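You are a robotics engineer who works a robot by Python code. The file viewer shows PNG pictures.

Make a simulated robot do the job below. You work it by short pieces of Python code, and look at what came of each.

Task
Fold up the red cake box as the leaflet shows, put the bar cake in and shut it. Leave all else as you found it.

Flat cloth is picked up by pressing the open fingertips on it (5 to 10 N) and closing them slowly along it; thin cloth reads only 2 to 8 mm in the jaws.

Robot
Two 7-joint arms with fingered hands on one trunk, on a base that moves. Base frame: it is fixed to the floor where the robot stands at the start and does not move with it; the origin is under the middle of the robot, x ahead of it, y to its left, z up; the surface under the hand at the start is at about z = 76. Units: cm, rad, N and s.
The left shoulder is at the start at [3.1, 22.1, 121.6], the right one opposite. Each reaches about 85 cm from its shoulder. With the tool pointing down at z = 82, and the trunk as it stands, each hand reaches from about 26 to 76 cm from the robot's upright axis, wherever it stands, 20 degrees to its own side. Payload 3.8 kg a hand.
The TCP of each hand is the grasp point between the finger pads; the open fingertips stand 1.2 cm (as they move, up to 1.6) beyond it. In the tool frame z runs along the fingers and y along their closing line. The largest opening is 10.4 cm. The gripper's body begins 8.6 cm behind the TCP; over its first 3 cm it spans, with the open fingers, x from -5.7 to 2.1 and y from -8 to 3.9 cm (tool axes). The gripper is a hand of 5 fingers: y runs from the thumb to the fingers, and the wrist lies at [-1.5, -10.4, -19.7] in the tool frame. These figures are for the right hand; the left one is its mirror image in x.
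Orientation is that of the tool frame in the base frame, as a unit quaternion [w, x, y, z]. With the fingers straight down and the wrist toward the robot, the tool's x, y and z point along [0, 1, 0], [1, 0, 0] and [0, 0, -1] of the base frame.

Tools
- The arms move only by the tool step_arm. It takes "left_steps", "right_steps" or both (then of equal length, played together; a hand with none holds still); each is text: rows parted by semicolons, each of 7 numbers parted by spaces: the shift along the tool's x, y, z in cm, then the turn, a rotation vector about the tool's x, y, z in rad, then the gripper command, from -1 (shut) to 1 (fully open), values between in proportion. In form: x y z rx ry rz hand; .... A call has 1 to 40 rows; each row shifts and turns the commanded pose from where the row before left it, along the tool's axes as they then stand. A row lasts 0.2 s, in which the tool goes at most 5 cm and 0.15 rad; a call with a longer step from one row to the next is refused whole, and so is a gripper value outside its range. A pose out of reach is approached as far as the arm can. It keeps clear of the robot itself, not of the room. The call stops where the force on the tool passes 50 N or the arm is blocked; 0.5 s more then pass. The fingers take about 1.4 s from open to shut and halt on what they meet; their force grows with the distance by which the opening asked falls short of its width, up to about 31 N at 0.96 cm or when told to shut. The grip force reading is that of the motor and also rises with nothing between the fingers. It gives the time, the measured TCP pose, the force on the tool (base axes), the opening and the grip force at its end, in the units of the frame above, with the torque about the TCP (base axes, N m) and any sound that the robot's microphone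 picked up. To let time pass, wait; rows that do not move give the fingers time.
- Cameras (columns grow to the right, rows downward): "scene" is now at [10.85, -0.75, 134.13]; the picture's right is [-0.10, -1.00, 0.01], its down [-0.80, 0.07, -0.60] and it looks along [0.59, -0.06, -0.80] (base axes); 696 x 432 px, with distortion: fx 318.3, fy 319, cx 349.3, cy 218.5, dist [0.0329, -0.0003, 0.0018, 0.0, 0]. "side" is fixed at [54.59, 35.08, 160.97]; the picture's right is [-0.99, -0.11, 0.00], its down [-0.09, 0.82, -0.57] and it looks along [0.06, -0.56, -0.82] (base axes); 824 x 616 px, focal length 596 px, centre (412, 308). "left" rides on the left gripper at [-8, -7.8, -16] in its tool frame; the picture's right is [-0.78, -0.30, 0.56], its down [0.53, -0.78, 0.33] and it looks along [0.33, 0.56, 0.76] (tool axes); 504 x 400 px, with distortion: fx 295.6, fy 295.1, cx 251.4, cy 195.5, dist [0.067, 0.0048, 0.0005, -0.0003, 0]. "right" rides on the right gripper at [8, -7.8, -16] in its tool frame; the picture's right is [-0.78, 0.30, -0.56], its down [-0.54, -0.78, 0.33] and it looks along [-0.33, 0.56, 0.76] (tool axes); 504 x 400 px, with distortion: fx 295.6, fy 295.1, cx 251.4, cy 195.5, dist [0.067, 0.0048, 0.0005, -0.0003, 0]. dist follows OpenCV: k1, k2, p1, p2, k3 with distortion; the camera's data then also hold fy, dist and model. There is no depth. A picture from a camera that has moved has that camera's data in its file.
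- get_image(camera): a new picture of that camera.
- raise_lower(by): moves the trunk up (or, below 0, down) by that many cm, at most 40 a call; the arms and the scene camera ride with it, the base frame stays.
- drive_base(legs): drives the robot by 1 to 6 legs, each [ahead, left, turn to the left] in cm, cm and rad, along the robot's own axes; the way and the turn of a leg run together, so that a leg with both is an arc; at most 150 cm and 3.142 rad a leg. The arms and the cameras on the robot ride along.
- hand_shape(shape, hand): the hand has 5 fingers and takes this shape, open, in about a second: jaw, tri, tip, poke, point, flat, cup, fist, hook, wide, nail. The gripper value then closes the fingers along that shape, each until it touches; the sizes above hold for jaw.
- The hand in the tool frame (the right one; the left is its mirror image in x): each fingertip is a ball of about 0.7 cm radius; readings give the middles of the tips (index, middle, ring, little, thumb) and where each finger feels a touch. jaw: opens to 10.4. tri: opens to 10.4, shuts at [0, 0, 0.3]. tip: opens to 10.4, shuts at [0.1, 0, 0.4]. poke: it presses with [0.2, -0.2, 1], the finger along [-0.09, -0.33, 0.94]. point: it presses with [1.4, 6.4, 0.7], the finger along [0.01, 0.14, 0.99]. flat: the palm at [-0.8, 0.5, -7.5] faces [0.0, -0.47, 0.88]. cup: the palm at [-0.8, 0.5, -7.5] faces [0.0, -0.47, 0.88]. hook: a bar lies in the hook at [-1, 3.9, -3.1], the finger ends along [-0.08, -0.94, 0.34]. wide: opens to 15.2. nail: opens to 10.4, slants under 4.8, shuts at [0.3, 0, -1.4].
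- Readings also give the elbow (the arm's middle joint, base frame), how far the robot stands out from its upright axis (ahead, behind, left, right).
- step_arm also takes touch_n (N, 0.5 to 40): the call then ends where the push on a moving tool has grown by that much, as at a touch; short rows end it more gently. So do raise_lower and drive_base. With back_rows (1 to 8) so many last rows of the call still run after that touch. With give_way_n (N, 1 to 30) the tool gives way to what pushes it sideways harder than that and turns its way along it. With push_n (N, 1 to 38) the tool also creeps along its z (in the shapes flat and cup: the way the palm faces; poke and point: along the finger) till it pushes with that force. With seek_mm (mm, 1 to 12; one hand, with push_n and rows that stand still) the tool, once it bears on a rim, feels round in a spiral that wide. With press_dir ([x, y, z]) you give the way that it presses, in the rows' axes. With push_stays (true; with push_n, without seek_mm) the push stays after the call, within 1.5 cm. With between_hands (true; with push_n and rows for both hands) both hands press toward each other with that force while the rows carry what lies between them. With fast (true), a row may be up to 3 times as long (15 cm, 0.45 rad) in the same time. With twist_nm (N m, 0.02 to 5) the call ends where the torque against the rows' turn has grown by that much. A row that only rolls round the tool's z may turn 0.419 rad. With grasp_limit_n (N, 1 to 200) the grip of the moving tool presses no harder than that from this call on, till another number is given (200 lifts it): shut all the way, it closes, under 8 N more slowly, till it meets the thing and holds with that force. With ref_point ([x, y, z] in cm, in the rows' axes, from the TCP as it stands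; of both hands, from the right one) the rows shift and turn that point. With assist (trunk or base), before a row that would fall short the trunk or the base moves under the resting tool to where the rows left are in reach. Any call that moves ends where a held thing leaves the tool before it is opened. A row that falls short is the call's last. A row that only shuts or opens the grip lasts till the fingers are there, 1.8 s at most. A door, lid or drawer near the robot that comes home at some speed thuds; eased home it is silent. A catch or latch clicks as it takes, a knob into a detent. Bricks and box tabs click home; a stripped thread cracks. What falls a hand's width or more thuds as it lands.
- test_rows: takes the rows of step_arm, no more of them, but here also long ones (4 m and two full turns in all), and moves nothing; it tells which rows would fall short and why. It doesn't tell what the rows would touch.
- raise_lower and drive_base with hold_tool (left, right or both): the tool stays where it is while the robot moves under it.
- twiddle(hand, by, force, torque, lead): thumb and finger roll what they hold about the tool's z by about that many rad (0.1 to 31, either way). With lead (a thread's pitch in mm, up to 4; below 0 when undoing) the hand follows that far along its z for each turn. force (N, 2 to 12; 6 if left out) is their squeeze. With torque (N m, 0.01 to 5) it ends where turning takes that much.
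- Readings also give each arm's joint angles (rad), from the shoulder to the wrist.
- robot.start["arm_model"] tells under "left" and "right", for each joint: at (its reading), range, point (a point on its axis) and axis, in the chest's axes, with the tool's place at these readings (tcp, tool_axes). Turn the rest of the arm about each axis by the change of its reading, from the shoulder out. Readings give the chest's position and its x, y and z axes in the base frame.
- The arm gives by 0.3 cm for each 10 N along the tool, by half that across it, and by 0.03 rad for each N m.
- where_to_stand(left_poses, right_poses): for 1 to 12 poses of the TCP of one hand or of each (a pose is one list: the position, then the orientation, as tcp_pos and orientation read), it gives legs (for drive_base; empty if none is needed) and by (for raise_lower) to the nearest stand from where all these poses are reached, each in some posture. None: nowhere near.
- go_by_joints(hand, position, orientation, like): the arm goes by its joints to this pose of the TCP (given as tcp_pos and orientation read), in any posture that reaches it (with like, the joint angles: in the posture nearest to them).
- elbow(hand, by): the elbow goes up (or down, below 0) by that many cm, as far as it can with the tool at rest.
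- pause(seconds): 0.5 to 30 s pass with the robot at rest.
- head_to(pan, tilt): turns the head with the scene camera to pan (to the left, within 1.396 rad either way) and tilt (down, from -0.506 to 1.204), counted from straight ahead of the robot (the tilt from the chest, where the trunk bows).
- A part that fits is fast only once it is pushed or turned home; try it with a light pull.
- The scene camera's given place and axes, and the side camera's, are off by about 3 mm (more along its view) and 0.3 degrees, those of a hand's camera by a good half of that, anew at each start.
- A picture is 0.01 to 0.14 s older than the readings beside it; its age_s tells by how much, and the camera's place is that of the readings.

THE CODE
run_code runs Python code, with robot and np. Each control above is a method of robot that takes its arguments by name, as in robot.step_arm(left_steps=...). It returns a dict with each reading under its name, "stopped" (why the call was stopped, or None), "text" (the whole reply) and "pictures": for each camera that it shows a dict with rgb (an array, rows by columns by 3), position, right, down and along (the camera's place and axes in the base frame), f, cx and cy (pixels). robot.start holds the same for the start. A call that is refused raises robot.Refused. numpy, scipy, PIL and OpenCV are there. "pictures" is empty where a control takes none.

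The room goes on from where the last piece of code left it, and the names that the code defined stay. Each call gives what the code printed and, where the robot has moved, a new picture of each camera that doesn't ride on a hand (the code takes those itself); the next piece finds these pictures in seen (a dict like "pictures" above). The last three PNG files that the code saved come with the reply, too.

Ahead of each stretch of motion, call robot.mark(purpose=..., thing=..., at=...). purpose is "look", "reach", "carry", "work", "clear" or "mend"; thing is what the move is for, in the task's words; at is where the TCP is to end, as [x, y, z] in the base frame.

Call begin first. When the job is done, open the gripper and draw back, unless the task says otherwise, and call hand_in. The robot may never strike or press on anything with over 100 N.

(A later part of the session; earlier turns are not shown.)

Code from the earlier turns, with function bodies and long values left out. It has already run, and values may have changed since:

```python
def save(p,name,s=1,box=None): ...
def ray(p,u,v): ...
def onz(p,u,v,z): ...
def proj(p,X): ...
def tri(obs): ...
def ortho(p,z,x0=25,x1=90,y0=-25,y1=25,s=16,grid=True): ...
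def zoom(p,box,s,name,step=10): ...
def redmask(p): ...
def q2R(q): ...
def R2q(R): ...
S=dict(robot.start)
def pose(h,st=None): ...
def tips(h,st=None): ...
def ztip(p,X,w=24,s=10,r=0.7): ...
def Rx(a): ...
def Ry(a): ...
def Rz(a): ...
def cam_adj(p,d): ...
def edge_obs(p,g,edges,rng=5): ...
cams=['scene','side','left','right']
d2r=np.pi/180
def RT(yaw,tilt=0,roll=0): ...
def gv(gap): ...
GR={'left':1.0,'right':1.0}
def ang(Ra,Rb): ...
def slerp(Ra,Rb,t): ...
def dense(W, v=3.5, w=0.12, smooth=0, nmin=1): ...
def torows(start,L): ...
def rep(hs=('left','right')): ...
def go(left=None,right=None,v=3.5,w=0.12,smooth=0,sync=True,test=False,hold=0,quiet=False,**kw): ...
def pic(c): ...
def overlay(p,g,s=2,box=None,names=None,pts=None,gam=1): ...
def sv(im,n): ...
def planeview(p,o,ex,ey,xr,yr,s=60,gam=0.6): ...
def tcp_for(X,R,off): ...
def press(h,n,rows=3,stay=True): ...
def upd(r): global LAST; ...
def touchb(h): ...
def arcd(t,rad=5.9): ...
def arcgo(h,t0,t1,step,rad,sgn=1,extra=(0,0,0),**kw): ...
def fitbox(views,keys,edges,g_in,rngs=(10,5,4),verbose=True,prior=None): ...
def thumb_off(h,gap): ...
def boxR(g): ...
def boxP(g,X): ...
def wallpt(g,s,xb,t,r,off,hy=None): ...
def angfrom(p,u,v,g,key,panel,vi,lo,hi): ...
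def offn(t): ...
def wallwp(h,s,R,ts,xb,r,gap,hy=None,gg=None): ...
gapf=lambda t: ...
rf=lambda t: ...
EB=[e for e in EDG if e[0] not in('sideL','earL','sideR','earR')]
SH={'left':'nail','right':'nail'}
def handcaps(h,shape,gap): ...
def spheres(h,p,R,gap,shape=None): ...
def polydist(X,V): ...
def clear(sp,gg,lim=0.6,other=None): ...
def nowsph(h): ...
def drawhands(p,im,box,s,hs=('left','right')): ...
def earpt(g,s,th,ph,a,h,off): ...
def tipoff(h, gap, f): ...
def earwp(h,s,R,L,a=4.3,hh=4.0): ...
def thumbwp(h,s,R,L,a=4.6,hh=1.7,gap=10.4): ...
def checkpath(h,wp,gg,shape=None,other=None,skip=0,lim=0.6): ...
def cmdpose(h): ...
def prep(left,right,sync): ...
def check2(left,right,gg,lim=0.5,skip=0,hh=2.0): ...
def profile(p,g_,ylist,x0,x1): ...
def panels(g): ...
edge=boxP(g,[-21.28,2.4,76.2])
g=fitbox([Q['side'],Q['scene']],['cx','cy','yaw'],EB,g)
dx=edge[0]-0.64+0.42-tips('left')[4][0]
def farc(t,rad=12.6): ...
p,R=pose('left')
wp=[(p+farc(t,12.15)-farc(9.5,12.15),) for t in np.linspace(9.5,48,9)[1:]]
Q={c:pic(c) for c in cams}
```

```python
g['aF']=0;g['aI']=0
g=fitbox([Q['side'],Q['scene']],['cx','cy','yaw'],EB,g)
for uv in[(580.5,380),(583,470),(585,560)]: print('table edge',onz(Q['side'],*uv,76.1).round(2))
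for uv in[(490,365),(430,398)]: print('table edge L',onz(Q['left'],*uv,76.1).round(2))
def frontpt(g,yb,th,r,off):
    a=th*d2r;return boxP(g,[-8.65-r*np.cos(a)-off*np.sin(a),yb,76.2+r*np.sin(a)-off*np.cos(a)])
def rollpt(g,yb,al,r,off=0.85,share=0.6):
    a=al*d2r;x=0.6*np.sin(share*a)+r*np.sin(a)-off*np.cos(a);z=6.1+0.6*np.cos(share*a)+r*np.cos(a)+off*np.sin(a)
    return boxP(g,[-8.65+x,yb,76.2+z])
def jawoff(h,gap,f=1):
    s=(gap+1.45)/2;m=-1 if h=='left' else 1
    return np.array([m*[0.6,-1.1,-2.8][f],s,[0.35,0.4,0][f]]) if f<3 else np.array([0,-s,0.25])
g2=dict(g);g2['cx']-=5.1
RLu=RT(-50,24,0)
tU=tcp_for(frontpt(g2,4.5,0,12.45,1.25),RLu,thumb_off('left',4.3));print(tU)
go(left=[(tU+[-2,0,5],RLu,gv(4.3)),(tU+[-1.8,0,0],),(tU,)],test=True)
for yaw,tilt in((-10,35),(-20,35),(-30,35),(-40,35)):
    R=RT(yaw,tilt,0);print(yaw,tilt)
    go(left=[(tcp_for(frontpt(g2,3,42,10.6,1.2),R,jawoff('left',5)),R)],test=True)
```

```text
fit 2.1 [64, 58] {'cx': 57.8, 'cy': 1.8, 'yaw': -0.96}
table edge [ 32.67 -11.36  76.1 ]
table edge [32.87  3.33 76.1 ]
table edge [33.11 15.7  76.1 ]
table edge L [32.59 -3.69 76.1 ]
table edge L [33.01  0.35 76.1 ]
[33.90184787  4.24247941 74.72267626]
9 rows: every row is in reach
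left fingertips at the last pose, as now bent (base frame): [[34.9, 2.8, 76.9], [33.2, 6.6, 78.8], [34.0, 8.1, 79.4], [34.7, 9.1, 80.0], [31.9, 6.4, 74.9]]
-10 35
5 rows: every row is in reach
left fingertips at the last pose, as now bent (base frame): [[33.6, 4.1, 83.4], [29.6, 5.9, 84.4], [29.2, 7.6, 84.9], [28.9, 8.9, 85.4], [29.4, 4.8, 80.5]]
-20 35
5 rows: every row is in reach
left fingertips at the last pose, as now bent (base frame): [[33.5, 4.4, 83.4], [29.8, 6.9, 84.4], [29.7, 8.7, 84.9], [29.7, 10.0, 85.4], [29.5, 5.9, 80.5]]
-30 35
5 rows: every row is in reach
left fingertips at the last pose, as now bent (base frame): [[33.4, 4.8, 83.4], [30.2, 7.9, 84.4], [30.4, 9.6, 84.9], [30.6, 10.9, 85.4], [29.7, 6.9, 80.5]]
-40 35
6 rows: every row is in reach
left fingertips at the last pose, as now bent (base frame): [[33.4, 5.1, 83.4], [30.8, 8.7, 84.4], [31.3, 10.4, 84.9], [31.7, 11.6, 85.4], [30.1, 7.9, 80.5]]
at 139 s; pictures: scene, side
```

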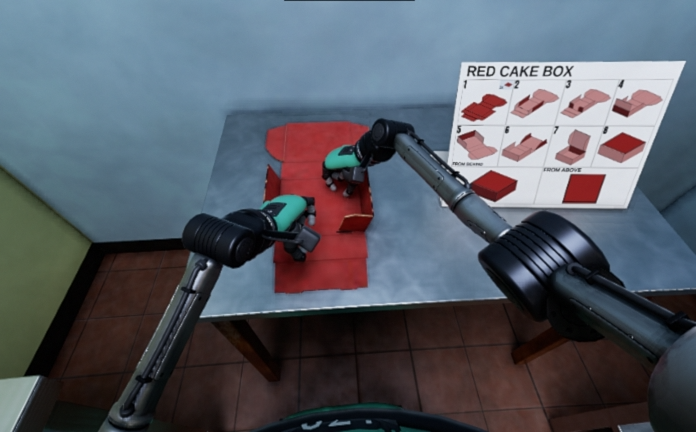

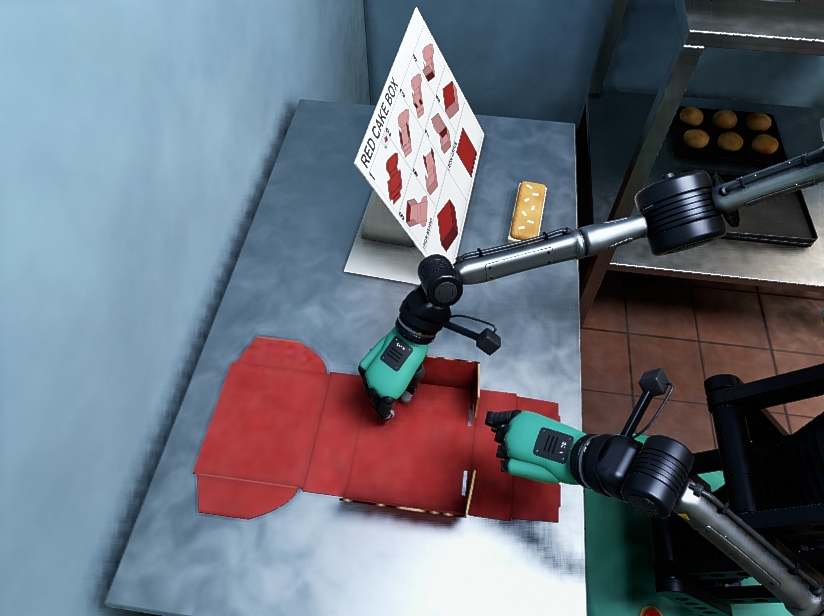

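```python
g2=dict(g);g2['cx']-=6.3
import io,contextlib
def trows(**kw):
    f=io.StringIO()
    with contextlib.redirect_stdout(f): r=go(test=True,**kw)
    return ' | '.join(l for l in f.getvalue().splitlines() if 'fingertips' not in l)
for yaw,tilt,roll in((-10,40,0),(-20,40,0),(-30,40,0),(-40,40,10),(-10,30,0),(-25,30,0),(-25,50,0)):
    R=RT(yaw,tilt,roll);t=tcp_for(boxP(g2,[-19.9,4.5,74.2]),R,jawoff('left',7))
    print(yaw,tilt,roll,t.round(1),'wrist',(t+R@[1.5,-10.4,-19.7]).round(1),'cam',(t+R@[-8,-7.8,-16]).round(1),trows(left=[(t+[-1,0,10],R),(t,)]))
```

```text
-10 40 0 [28.   6.2 71.8] wrist [ 8.  11.2 80.2] cam [10.6  1.1 79. ] 9 rows: left hand would fall short: row 6, 7, 8, 9 (row 6: the arm would meet the robot's body; short by 0.8 cm and 0.035 rad; the last pose is in reach with the trunk moved by -15.0 cm; with assist the robot looks for a place from which the rows are in reach)
-20 40 0 [28.   6.8 71.8] wrist [ 9.1 15.3 80.2] cam [10.   4.8 79. ] 9 rows: left hand would fall short: row 8, 9 (row 8: the arm would meet the robot's body; short by 2.2 cm and 0.0 rad; the last pose is in reach with the trunk moved by -10.0 cm; with assist the robot looks for a place from which the rows are in reach)
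-30 40 0 [28.1  7.4 71.8] wrist [11.  19.  80.2] cam [10.   8.6 79. ] 9 rows: left hand would fall short: row 9 (row 9: the arm would meet the robot's body; short by 1.1 cm and 0.0 rad; the last pose is in reach with the trunk moved by -5.0 cm; with assist the robot looks for a place from which the rows are in reach)
-40 40 10 [28.4  7.9 71.6] wrist [11.3 19.7 80. ] cam [ 9.9  9.5 77.6] 10 rows: left hand would fall short: row 10 (row 10: the arm would meet the robot's body; short by 1.1 cm and 0.0 rad; the last pose is in reach with the trunk moved by -5.0 cm; with assist the robot looks for a place from which the rows are in reach)
-10 30 0 [27.7  6.2 72.4] wrist [ 9.4 11.  84.3] cam [11.8  0.9 82.4] 8 rows: left hand would fall short: row 7, 8 (row 7: the arm would meet the robot's body; short by 2.4 cm and 0.0 rad; the last pose is in reach with the trunk moved by -10.0 cm; with assist the robot looks for a place from which the rows are in reach)
-25 30 0 [27.7  7.3 72.4] wrist [11.3 16.6 84.3] cam [11.   6.3 82.4] 8 rows: every row is in reach
-25 50 0 [28.5  6.9 71.2] wrist [ 9.4 17.5 75.9] cam [ 9.4  7.  75.5] 10 rows: left hand would fall short: row 8, 9, 10 (row 8: the arm would meet the robot's body; short by 1.1 cm and 0.0 rad; the last pose is in reach with the trunk moved by -15.0 cm; with assist the robot looks for a place from which the rows are in reach)
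at 139 s; pictures: scene, side
```

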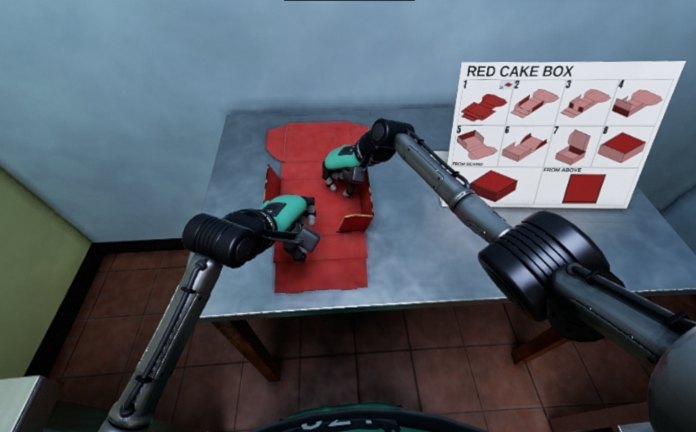

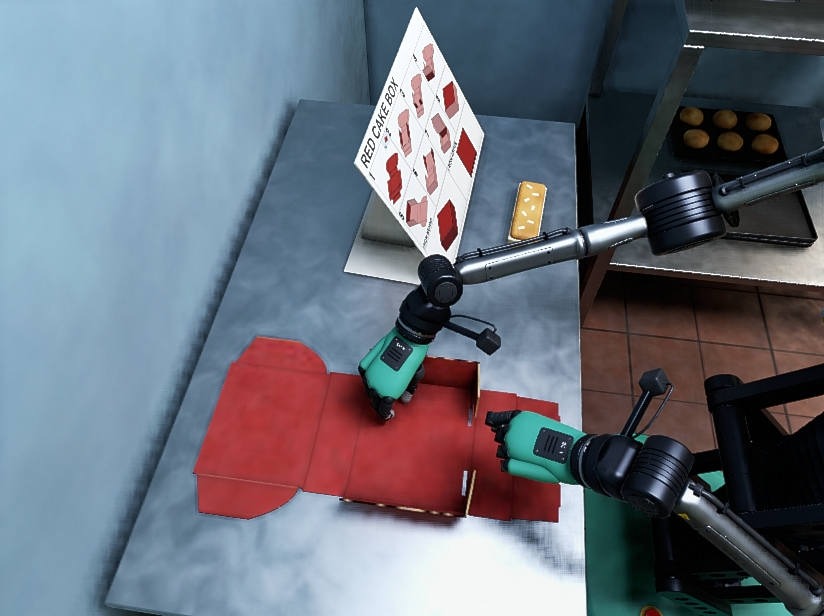

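```python
g2=dict(g);g2['cx']-=5.2;g2['cy']+=3
RLu=RT(-30,32,0)
yb0=2.2;Tu=boxP(g2,[-21,yb0,74.9]);Tu[0]=31.85
tU=tcp_for(Tu,RLu,thumb_off('left',4.3));print(Tu,tU)
pl,Rl=pose('left')
L=[(tU+[-0.3,0,6],slerp(Rl,RLu,0.8),gv(4.3)),(tU+[-0.5,0,2],RLu),(tU,)]
check2(L,None,g,lim=0.4);print(trows(left=L))
robot.mark(purpose='mend',thing='front wall of the red cake box: thumb under the table edge',at=list(tU.round(1)))
r=go(left=L,v=[3,2,1],smooth=1,hold=1)
print(clear(nowsph('left'),g2))
if r['stopped'] is None and np.linalg.norm(S['left_ft_force'])<2:
    robot.mark(purpose='mend',thing='red cake box: slide its front over the table edge',at=[55.6,-0.2,77.4])
    pr,Rr=pose('right')
    r=go(right=[(pr+[-0.5,0.3,0],),(pr+[-5.5,3.1,0],)],v=[0.4,0.8],push_n=20,push_stays=True,hold=2)
Q={c:pic(c) for c in cams}
g=fitbox([Q['side'],Q['scene']],['cx','cy','yaw'],EB,g2,rngs=(16,8,4))
sv(overlay(Q['left'],g,2,gam=0.7),'a.png')
```

```text
[31.85        7.35400269 74.9       ] [34.76159272  5.84619893 75.1307718 ]
7 rows: every row is in reach
t 141.6 stopped: None {'left_touch': [None, None, None, None, [0.2, -2.44, -0.68]], 'right_touch': [[0.31, 1.92, 1.04], None, None, None, [0.36, -2.01, 1.03]]}
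  left tcp [34.81, 5.95, 75.03] F [-1.9, -0.1, 0.6] gap 4.26 0.0 thumb [31.85  7.5  74.66] index [36.24  5.   77.74]
  right tcp [60.97, -3.24, 77.46] F [1.4, 1.9, 23.5] gap 2.81 0.8 thumb [59.87 -4.71 77.28] index [62.05 -1.78 77.25]
{'thumb-inner': 0.59}
t 144.3 stopped: None {'left_touch': [None, None, None, None, [0.26, -2.32, -0.68]], 'right_touch': [[0.31, 1.98, 1.14], None, None, None, [0.23, -2.23, 1.11]]}
  left tcp [34.85, 6.04, 74.99] F [-3.2, 0.4, 1.0] gap 4.27 0.1 thumb [31.89  7.59 74.63] index [36.29  5.09 77.69]
  right tcp [55.65, -0.55, 77.51] F [6.7, -3.5, 20.1] gap 2.81 0.6 thumb [54.62 -2.17 77.23] index [56.71  1.02 77.07]
fit 3.4 [65, 57] {'cx': 52.85, 'cy': 4.3, 'yaw': -0.34}
at 144 s; pictures: scene, side, a.png
```

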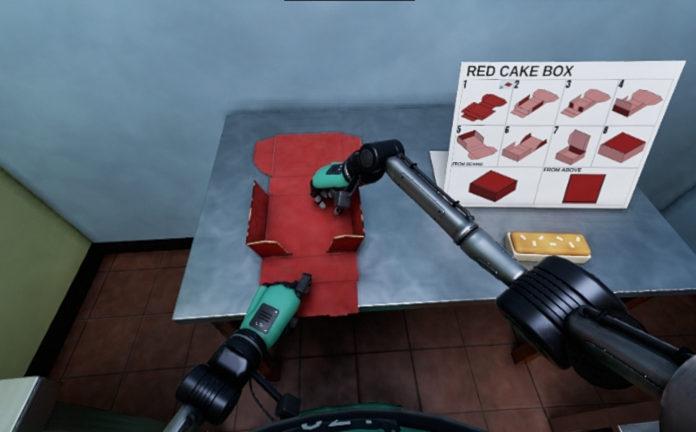

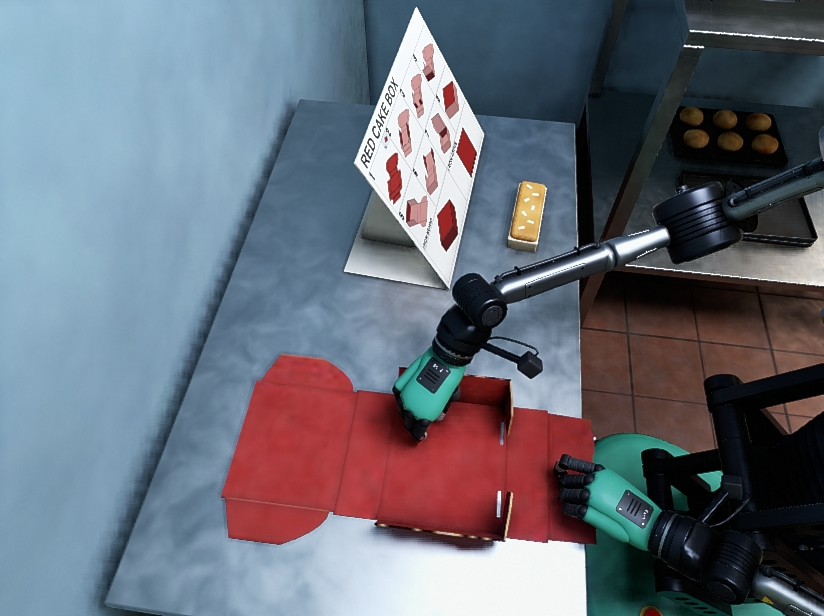

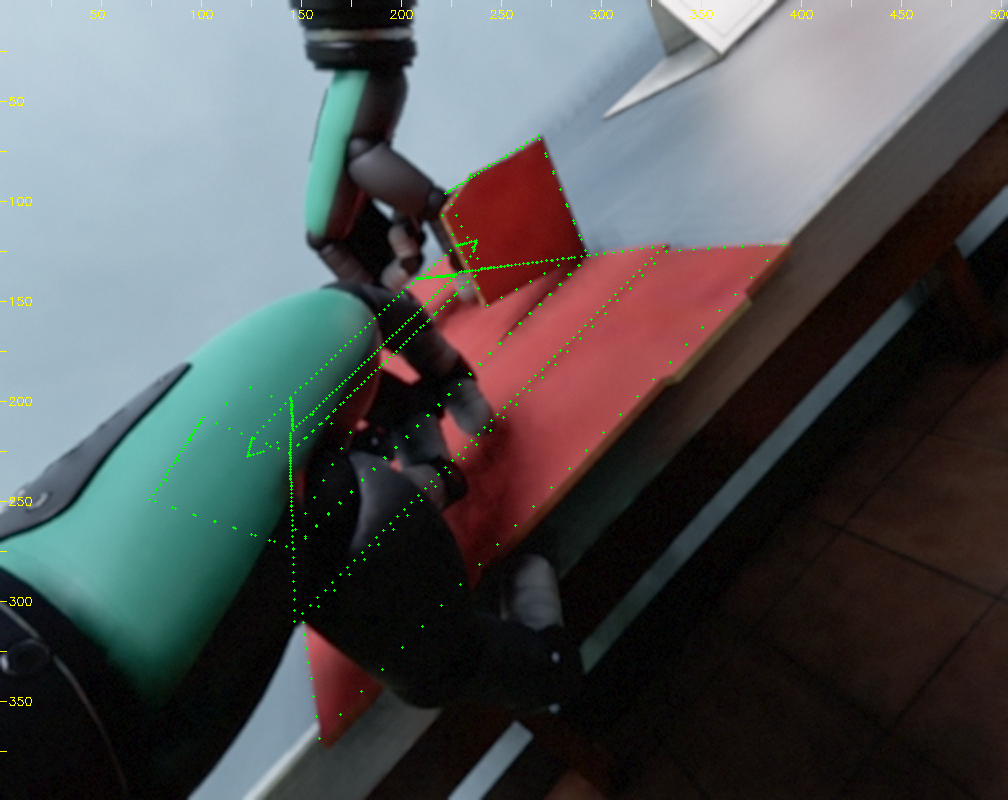

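```python
pl,Rl=pose('left');T=tips('left')[4];yb=2.9
wp=[(tcp_for([31.83,T[1],75.5],RLu,thumb_off('left',4.3)),),(tcp_for([31.88,T[1],76.4],RLu,thumb_off('left',4.3)),),(tcp_for([32.3,T[1],77.1],RLu,thumb_off('left',4.3)),)]
ths=[14,22,32,42,52,62,72,81,89,96]
for th in ths:
    R=RT(np.interp(th,[14,80],[-30,-15]),np.interp(th,[14,90],[32,18]),0)
    wp.append((tcp_for(frontpt(g,yb+0.3,th,11.4,0.85),R,thumb_off('left',4.3)),R))
for th,w_ in zip(ths,wp[3:]):
    gg=dict(g);gg['aF']=min(th,90)*d2r;gg['aI']=max(0,th-90)*2*d2r
    print(th,w_[0].round(1),clear(spheres('left',w_[0],w_[1],4.3),gg,0.5,nowsph('right')))
print(trows(left=wp))
robot.mark(purpose='work',thing='front wall of the red cake box: fold up',at=list(wp[-1][0].round(1)))
r=go(left=wp,v=[0.6,0.6,0.6]+[1.4]*10,hold=2);touchb('left')
Q={c:pic(c) for c in cams}
g['aF']=90*d2r;g['aI']=12*d2r
sv(overlay(Q['left'],g,2,gam=0.7),'a.png');sv(overlay(Q['side'],g,5,(400,350,600,570),gam=0.7),'b.png')
```

```text
14 [35.9  6.1 78.4] {'thumb-inner': 0.04, 'HH index-cam': 10.1}
22 [36.3  6.2 79.8] {'thumb-inner': 0.03, 'HH index-cam': 8.9}
32 [37.1  6.3 81.6] {'thumb-inner': 0.03, 'HH index-cam': 7.5}
42 [38.2  6.4 83.1] {'thumb-inner': 0.02, 'HH index-cam': 6.2}
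52 [39.6  6.5 84.5] {'thumb-inner': 0.01, 'HH index-cam': 5.3}
62 [41.3  6.7 85.6] {'thumb-inner': -0.0, 'HH index-cam': 5.0}
72 [43.1  6.8 86.4] {'thumb-inner': -0.02, 'HH index-cam': 5.1}
81 [44.8  6.9 86.9] {'thumb-inner': -0.03, 'HH index-cam': 5.4}
89 [46.3  6.9 87. ] {'thumb-inner': -0.04, 'HH palm-cam': 5.7}
96 [47.7  6.9 87.1] {'thumb-inner': -0.19, 'HH index-palm': 4.7}
13 rows: every row is in reach
t 149.8 stopped: None {'left_touch': [None, None, None, None, [0.33, -2.35, -0.66]], 'right_touch': [[0.29, 2.0, 1.18], None, None, None, [0.24, -2.18, 1.14]]}
  left tcp [47.65, 6.55, 87.12] F [-1.4, -0.7, 1.3] gap 4.34 0.1 thumb [44.58  7.3  87.57] index [49.87  5.89 89.33]
  right tcp [55.63, -0.54, 77.51] F [6.2, -3.2, 19.9] gap 2.81 0.3 thumb [54.6  -2.16 77.23] index [56.69  1.03 77.07]
   touch left 4 base [45.38  7.49 87.01] rel tip (tool) [0.4  0.51 0.75]
at 150 s; pictures: scene, side, a.png, b.png
```

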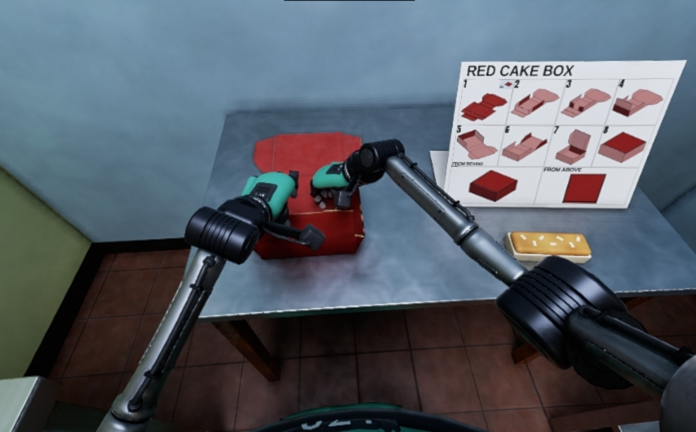

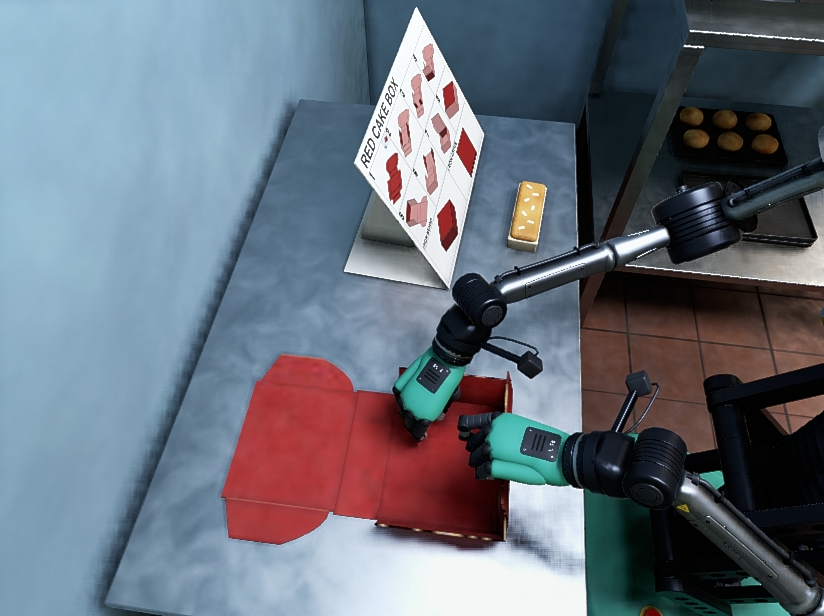

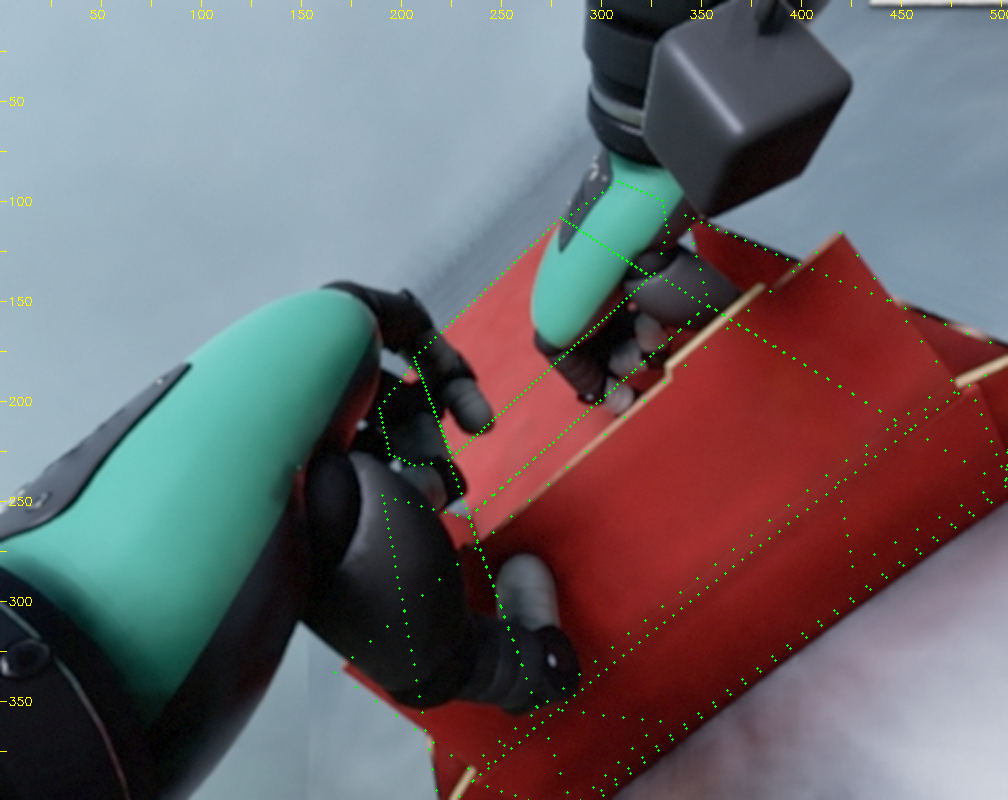

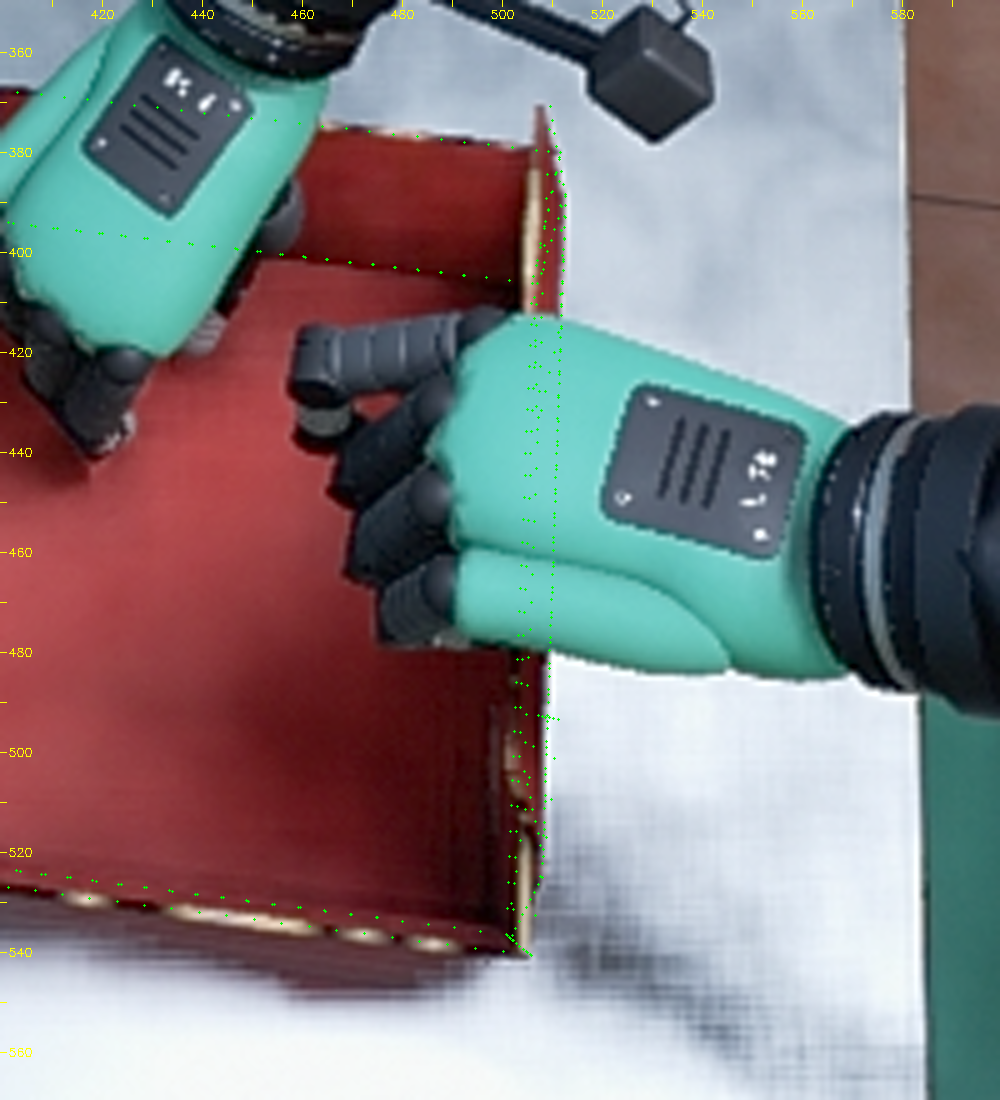

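```python
robot.mark(purpose='reach',thing='inner front wall of the red cake box: fingers behind it',at=[30,7,86])
RLb=RT(-15,35,0)
wp=[]
for th in (84,72,60):
    R=RT(-15,np.interp(th,[50,90],[26,18]),0)
    wp.append((tcp_for(frontpt(g,3.2,th,11.4,0.85),R,thumb_off('left',4.3)),R))
wp+=[([36,6.8,85.4],RT(-15,30,0)),([29.8,7,85.2],RLb)]
gg=dict(g);gg['aF']=47*d2r;gg['aI']=2*d2r
check2(wp,None,gg,skip=3);print(trows(left=wp))
r=go(left=wp,v=2.2,smooth=1)
upd(robot.hand_shape(shape='jaw',hand='left'));SH['left']='jaw';GR['left']=1.0;rep(('left',));print(S['left_fingertips'])
Q={c:pic(c) for c in cams}
g['aF']=47*d2r;g['aI']=2*d2r
EB2=[e for e in EB if e[0]!='inner']
g=fitbox([Q['side'],Q['scene']],['cx','cy','yaw'],EB2,g)
sv(overlay(Q['left'],g,2,gam=0.7),'a.png');sv(overlay(Q['side'],g,5,(400,350,600,570),gam=0.7),'b.png')
```

```text
row 4 left [42.   6.9 85.9] {'thumb-inner': -0.36}
  row 5 left [41.   6.9 85.4] {'thumb-inner': -0.87}
  row 6 left [39.7  6.9 85.4] {'thumb-inner': -0.87}
  row 7 left [38.5  6.8 85.4] {'thumb-inner': -0.37}
7 rows: every row is in reach
t 152.6 stopped: None {'right_touch': [[0.31, 2.06, 1.19], None, None, None, [0.33, -2.26, 1.1]]}
  left tcp [30.04, 7.12, 85.24] F [-0.2, 0.7, -1.0] gap 4.33 0.0 thumb [26.86  7.85 84.84] index [31.53  6.61 88.03]
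  right tcp [55.62, -0.53, 77.51] F [5.0, -4.0, 20.4] gap 2.81 1.1 thumb [54.6  -2.15 77.22] index [56.68  1.04 77.08]
t 153.5 stopped: None {'right_touch': [[0.32, 2.0, 1.21], None, None, None, [0.35, -2.25, 1.05]]}
  left tcp [29.84, 6.91, 85.23] F [-1.2, -0.1, -0.8] gap 9.61 0.0 thumb [25.3   8.07 81.69] index [34.25  5.19 88.01]
[[-0.49, 5.45, 0.42], [1.13, 5.61, 0.41], [2.71, 5.08, 0.24], [4.27, 4.86, -1.53], [-0.09, -5.87, 0.21]]
fit 2.0 [55, 44] {'cx': 52.82, 'cy': 4.31, 'yaw': -0.36}
at 154 s; pictures: scene, side, a.png, b.png
```

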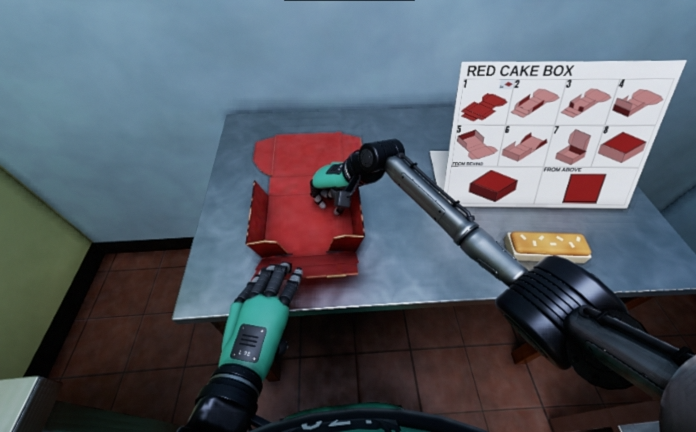

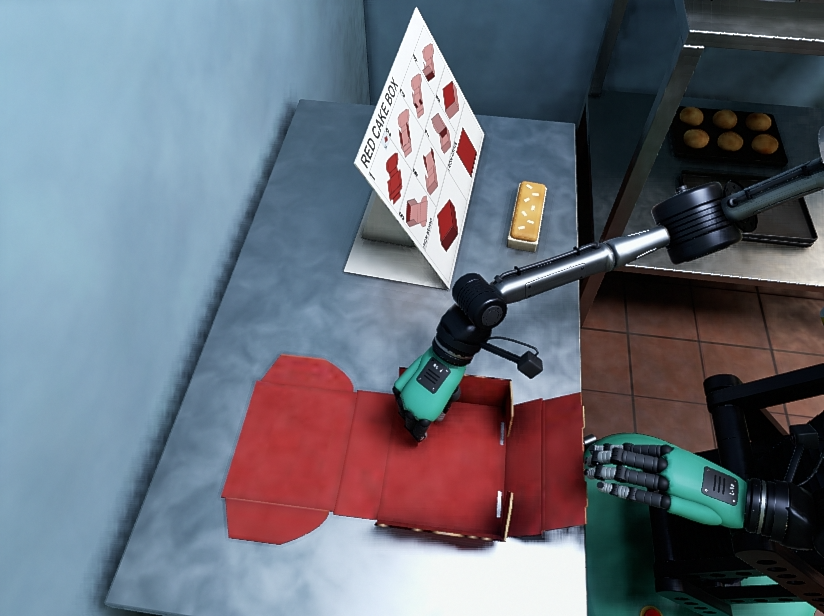

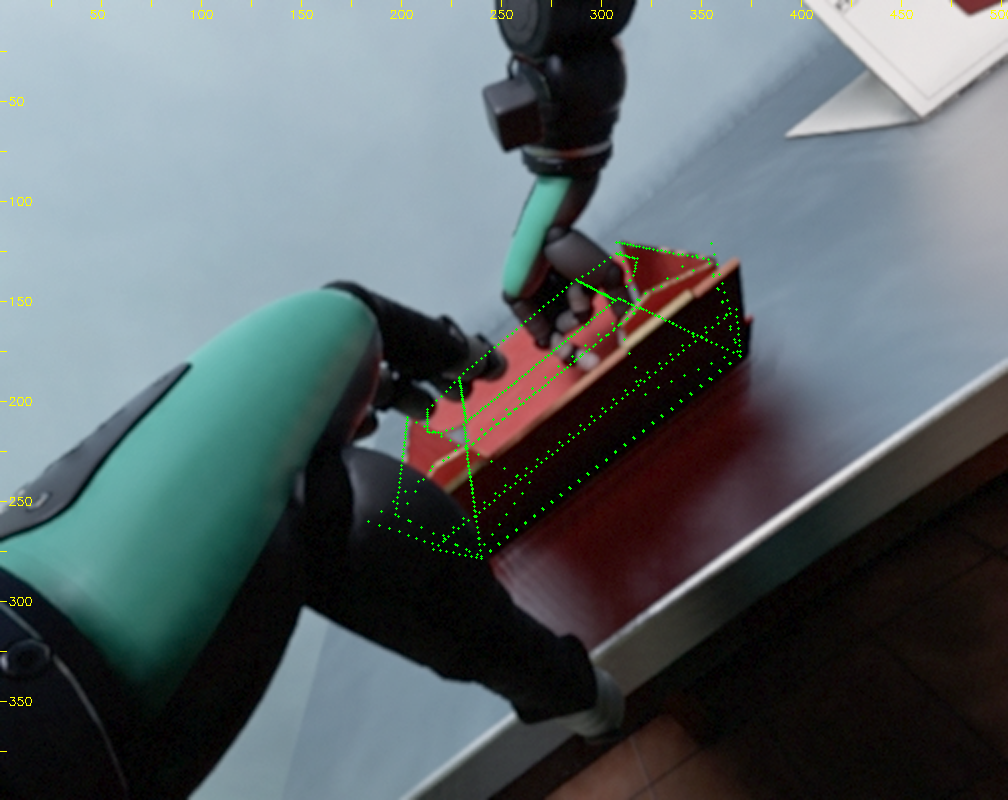

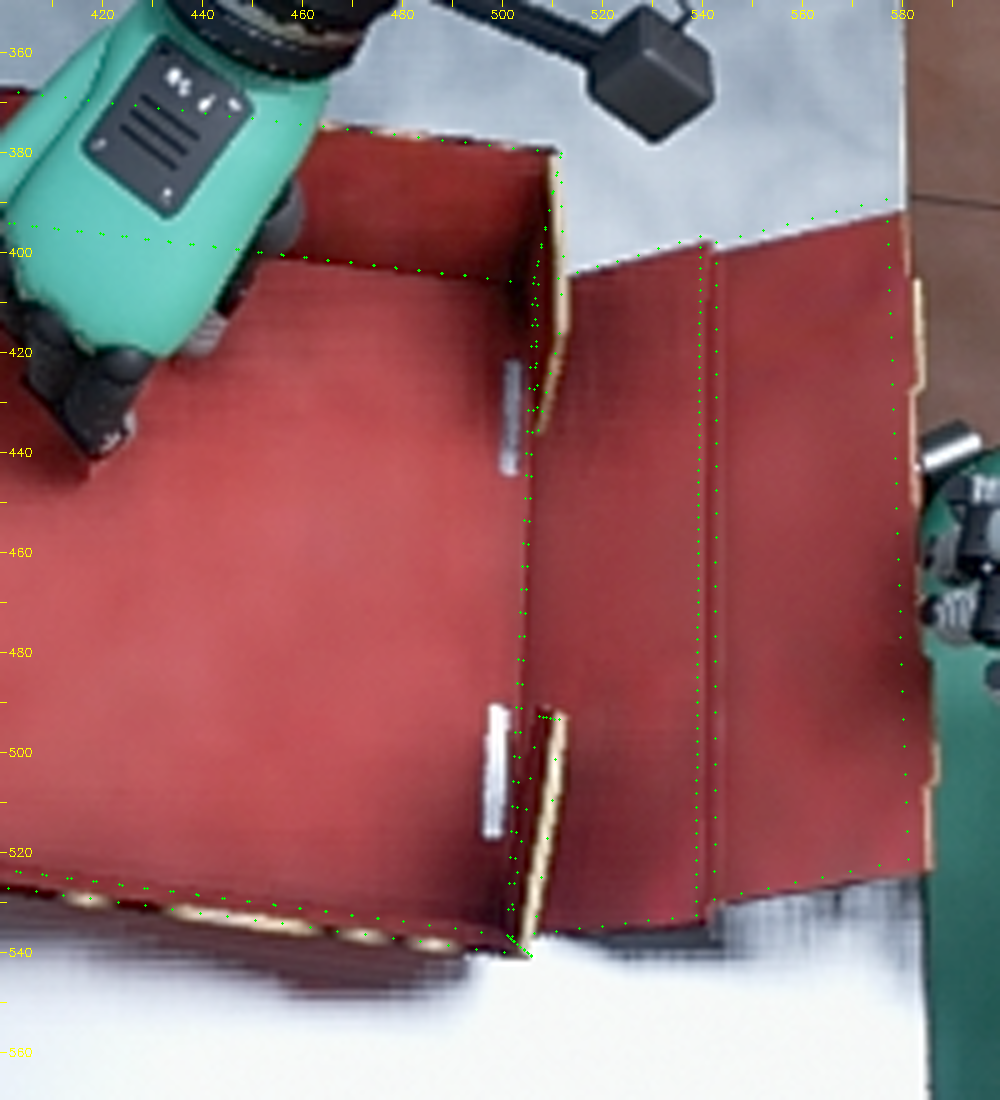

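```python
g['aF']=43*d2r;g['aI']=1*d2r;g['eL']=84*d2r;g['eR']=87*d2r
ybF=3.0;YW=-10
def fingwp(F,tilt,gap,yaw=YW):
    R=RT(yaw+g['yaw']/d2r,tilt,0);return (tcp_for(F,R,jawoff('left',gap,1)),R,gv(gap))
def rollwp(al,r,Tz,Tx=-0.85,yaw=YW,share=0.6):
    F=rollpt(g,ybF,al,r,share=share);Fb=boxR(g).T@(F-[g['cx'],g['cy'],76.2]);dx=Fb[0]+8.65-Tx;dz=Fb[2]-Tz
    dx=(dx-1.1*np.sin(-yaw*d2r))/np.cos(yaw*d2r)
    return fingwp(F,np.degrees(np.arctan2(dz,dx))+1.3,np.hypot(dx,dz)-1.45,yaw)
e0=frontpt(g,ybF,43,12.65,0)
wp=[fingwp(e0+[-1.6,0,1.6],35,5.2,-13),fingwp(e0+[-1.4,0,-1.8],35,5.2,-12)]
st=[(43,0),(43,0)]
for th in(46,54,62,70): wp.append(fingwp(frontpt(g,ybF,th,12.65,0)+[-0.1,0,-2.1],35,5.2));st.append((th,0))
for th in(80,90): wp.append(fingwp(frontpt(g,ybF,th,10.7,0.85),np.interp(th,[70,90],[35,40]),5.1));st.append((th,0))
for al in(15,30,45): wp.append(fingwp(rollpt(g,ybF,al,4.0),42,5.0));st.append((90,al))
wp+=[rollwp(60,4.0,5.0,-1.3),rollwp(75,4.0,4.6,-0.9)];st+=[(90,60),(90,75)]
more=[rollwp(90,4.0,4.2),rollwp(105,4.0,3.8),rollwp(120,4.0,3.5),rollwp(135,4.0,3.1),rollwp(150,4.0,2.8),rollwp(165,4.0,2.5),rollwp(180,4.0,2.3)]
for (th,al),w_ in zip(st+[(90,a) for a in range(90,181,15)],wp+more):
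    gg=dict(g);gg['aF']=th*d2r;gg['aI']=al*d2r;gg['share']=0.6
    if al>70: gg['sL']=gg['sR']=82*d2r;gg['eL']=gg['eR']=90*d2r
    print(th,al,w_[0].round(1),'tilt',round(np.degrees(np.arcsin(w_[1][2,1]))),'gap',round((w_[2]+1)*5.2,1),clear(spheres('left',w_[0],w_[1],(w_[2]+1)*5.2),gg,0.35,nowsph('right')))
print(trows(left=wp+more))
```

```text
43 0 [30.2  7.  84.8] tilt 35 gap 5.2 {'HH index-cam': 12.6}
43 0 [30.4  7.  81.4] tilt 35 gap 5.2 {'HH index-cam': 13.8}
46 0 [32.2  6.9 81.6] tilt 35 gap 5.2 {'middle-inner': -0.09, 'little-inner': 0.06, 'ring-inner': -0.36, 'index-inner': 0.22, 'HH index-cam': 12.4}
54 0 [33.6  6.9 82.8] tilt 35 gap 5.2 {'middle-inner': -0.09, 'little-inner': 0.05, 'ring-inner': -0.36, 'index-inner': 0.22, 'HH index-cam': 10.9}
62 0 [35.   6.9 83.7] tilt 35 gap 5.2 {'middle-inner': -0.12, 'little-inner': 0.02, 'ring-inner': -0.36, 'index-inner': 0.21, 'HH index-cam': 9.6}
70 0 [36.7  6.8 84.4] tilt 35 gap 5.2 {'middle-inner': -0.15, 'little-inner': -0.02, 'ring-inner': -0.37, 'index-inner': 0.19, 'HH index-cam': 8.3}
80 0 [38.5  6.8 84.9] tilt 38 gap 5.1 {'middle-inner': 0.04, 'ring-inner': -0.15, 'HH index-cam': 7.3}
90 0 [40.4  6.8 85.1] tilt 40 gap 5.1 {'middle-inner': 0.03, 'ring-inner': -0.09, 'HH index-cam': 6.6}
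90 15 [41.7  6.8 85.1] tilt 42 gap 5.0 {'middle-inner': 0.01, 'ring-inner': 0.0, 'index-inner': 0.34, 'HH index-cam': 6.4}
90 30 [42.8  6.8 84.9] tilt 42 gap 5.0 {'middle-inner': -0.01, 'ring-inner': 0.08, 'index-inner': 0.29, 'HH index-cam': 6.2}
90 45 [43.9  6.7 84.4] tilt 42 gap 5.0 {'middle-inner': -0.03, 'ring-inner': 0.16, 'index-inner': 0.23, 'HH index-cam': 6.3}
90 60 [44.9  6.7 83.6] tilt 45 gap 4.8 {'middle-inner': -0.04, 'ring-inner': 0.22, 'index-inner': 0.16, 'HH index-cam': 6.5}
90 75 [45.5  6.7 82.9] tilt 39 gap 4.7 {'thumb-front': 0.03, 'middle-inner': -0.05, 'ring-inner': 0.28, 'index-inner': 0.07, 'HH index-cam': 6.4}
90 90 [45.7  6.8 82.2] tilt 32 gap 4.6 {'thumb-front': -0.02, 'middle-inner': -0.05, 'ring-inner': 0.34, 'index-inner': -0.01, 'HH palm-cam': 6.1}
90 105 [45.8  6.8 81.5] tilt 25 gap 4.4 {'thumb-front': -0.02, 'middle-inner': -0.05, 'index-inner': -0.09, 'HH palm-cam': 6.0}
90 120 [45.8  6.7 80.8] tilt 18 gap 4.0 {'thumb-front': -0.02, 'middle-inner': -0.04, 'index-inner': -0.15, 'HH palm-cam': 6.1}
90 135 [45.6  6.7 80.1] tilt 12 gap 3.4 {'thumb-front': -0.02, 'middle-inner': -0.03, 'index-inner': -0.21, 'HH palm-cam': 6.3}
90 150 [45.3  6.6 79.5] tilt 5 gap 2.6 {'thumb-front': -0.02, 'middle-inner': -0.01, 'index-inner': -0.24, 'HH cam-cam': 5.5}
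90 165 [44.9  6.6 79. ] tilt -1 gap 1.7 {'thumb-front': -0.03, 'middle-inner': 0.01, 'index-inner': -0.26, 'HH cam-cam': 4.2}
90 180 [44.4  6.5 78.7] tilt -9 gap 0.7 {'thumb-front': -0.05, 'index-front': 0.31, 'middle-inner': 0.03, 'index-inner': -0.26, 'HH cam-cam': 2.4}
27 rows: every row is in reach
at 154 s; pictures: scene, side
```

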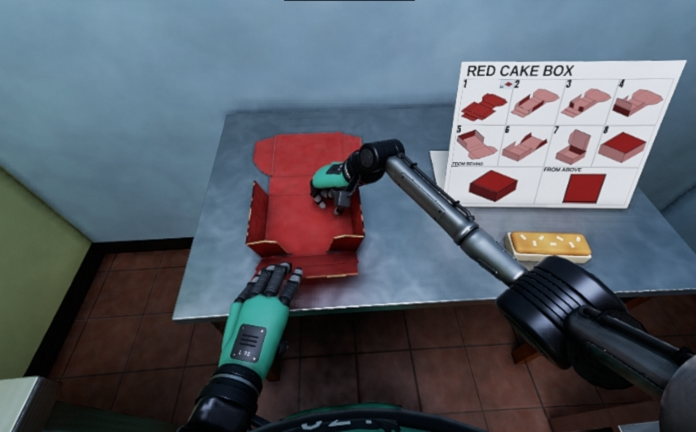

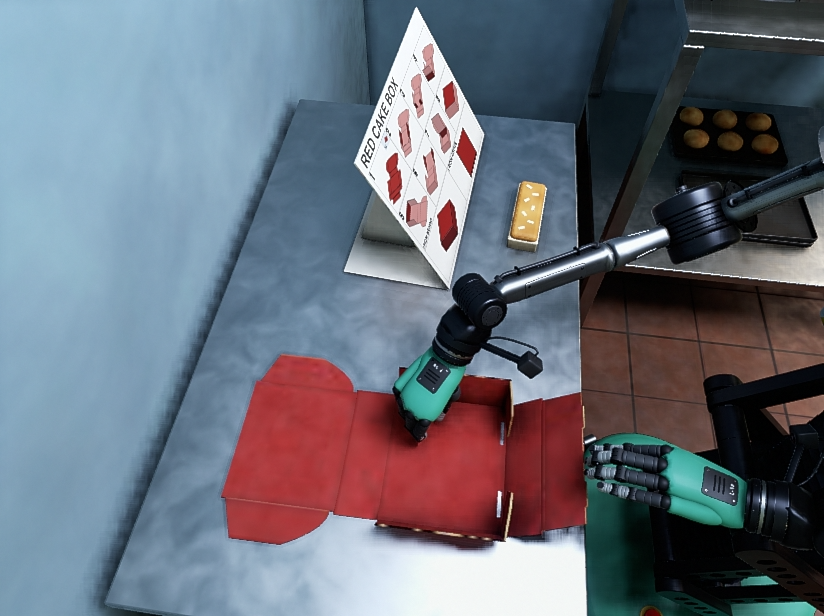

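```python
robot.mark(purpose='work',thing='inner front wall of the red cake box: roll it over the ears',at=list(wp[-1][0].round(1)))
r=go(left=wp,v=[0.6,1.3]+[1.3]*(len(wp)-2),hold=1);touchb('left');print(S['left_fingertips'])
Q={c:pic(c) for c in cams}
g['aF']=90*d2r;g['aI']=75*d2r;g['share']=0.6
sv(overlay(Q['left'],g,2,gam=0.6),'a.png');sv(overlay(Q['side'],g,5,(400,350,600,570),gam=0.6),'b.png');sv(overlay(Q['right'],g,2,gam=0.6),'c.png')
```

```text
t 160.2 stopped: None {'left_touch': [None, [1.47, 2.91, 1.23], None, None, None], 'right_touch': [[0.31, 2.06, 1.23], None, None, None, [0.29, -2.17, 1.06]]}
  left tcp [45.56, 7.06, 83.09] F [-2.4, -0.2, 4.5] gap 4.72 0.2 thumb [43.41  7.49 80.9 ] index [48.05  5.9  84.73]
  right tcp [55.49, -0.6, 77.42] F [5.7, -1.7, 20.1] gap 2.81 0.7 thumb [54.46 -2.22 77.14] index [56.55  0.97 76.98]
   touch left 1 base [48.8   7.95 84.01] rel tip (tool) [ 0.46 -0.2   0.88]
[[-0.68, 3.09, 0.44], [1.01, 3.11, 0.35], [2.8, 3.12, -0.01], [4.24, 3.32, -1.25], [0.03, -3.08, 0.28]]
at 160 s; pictures: scene, side, a.png, b.png, c.png
```

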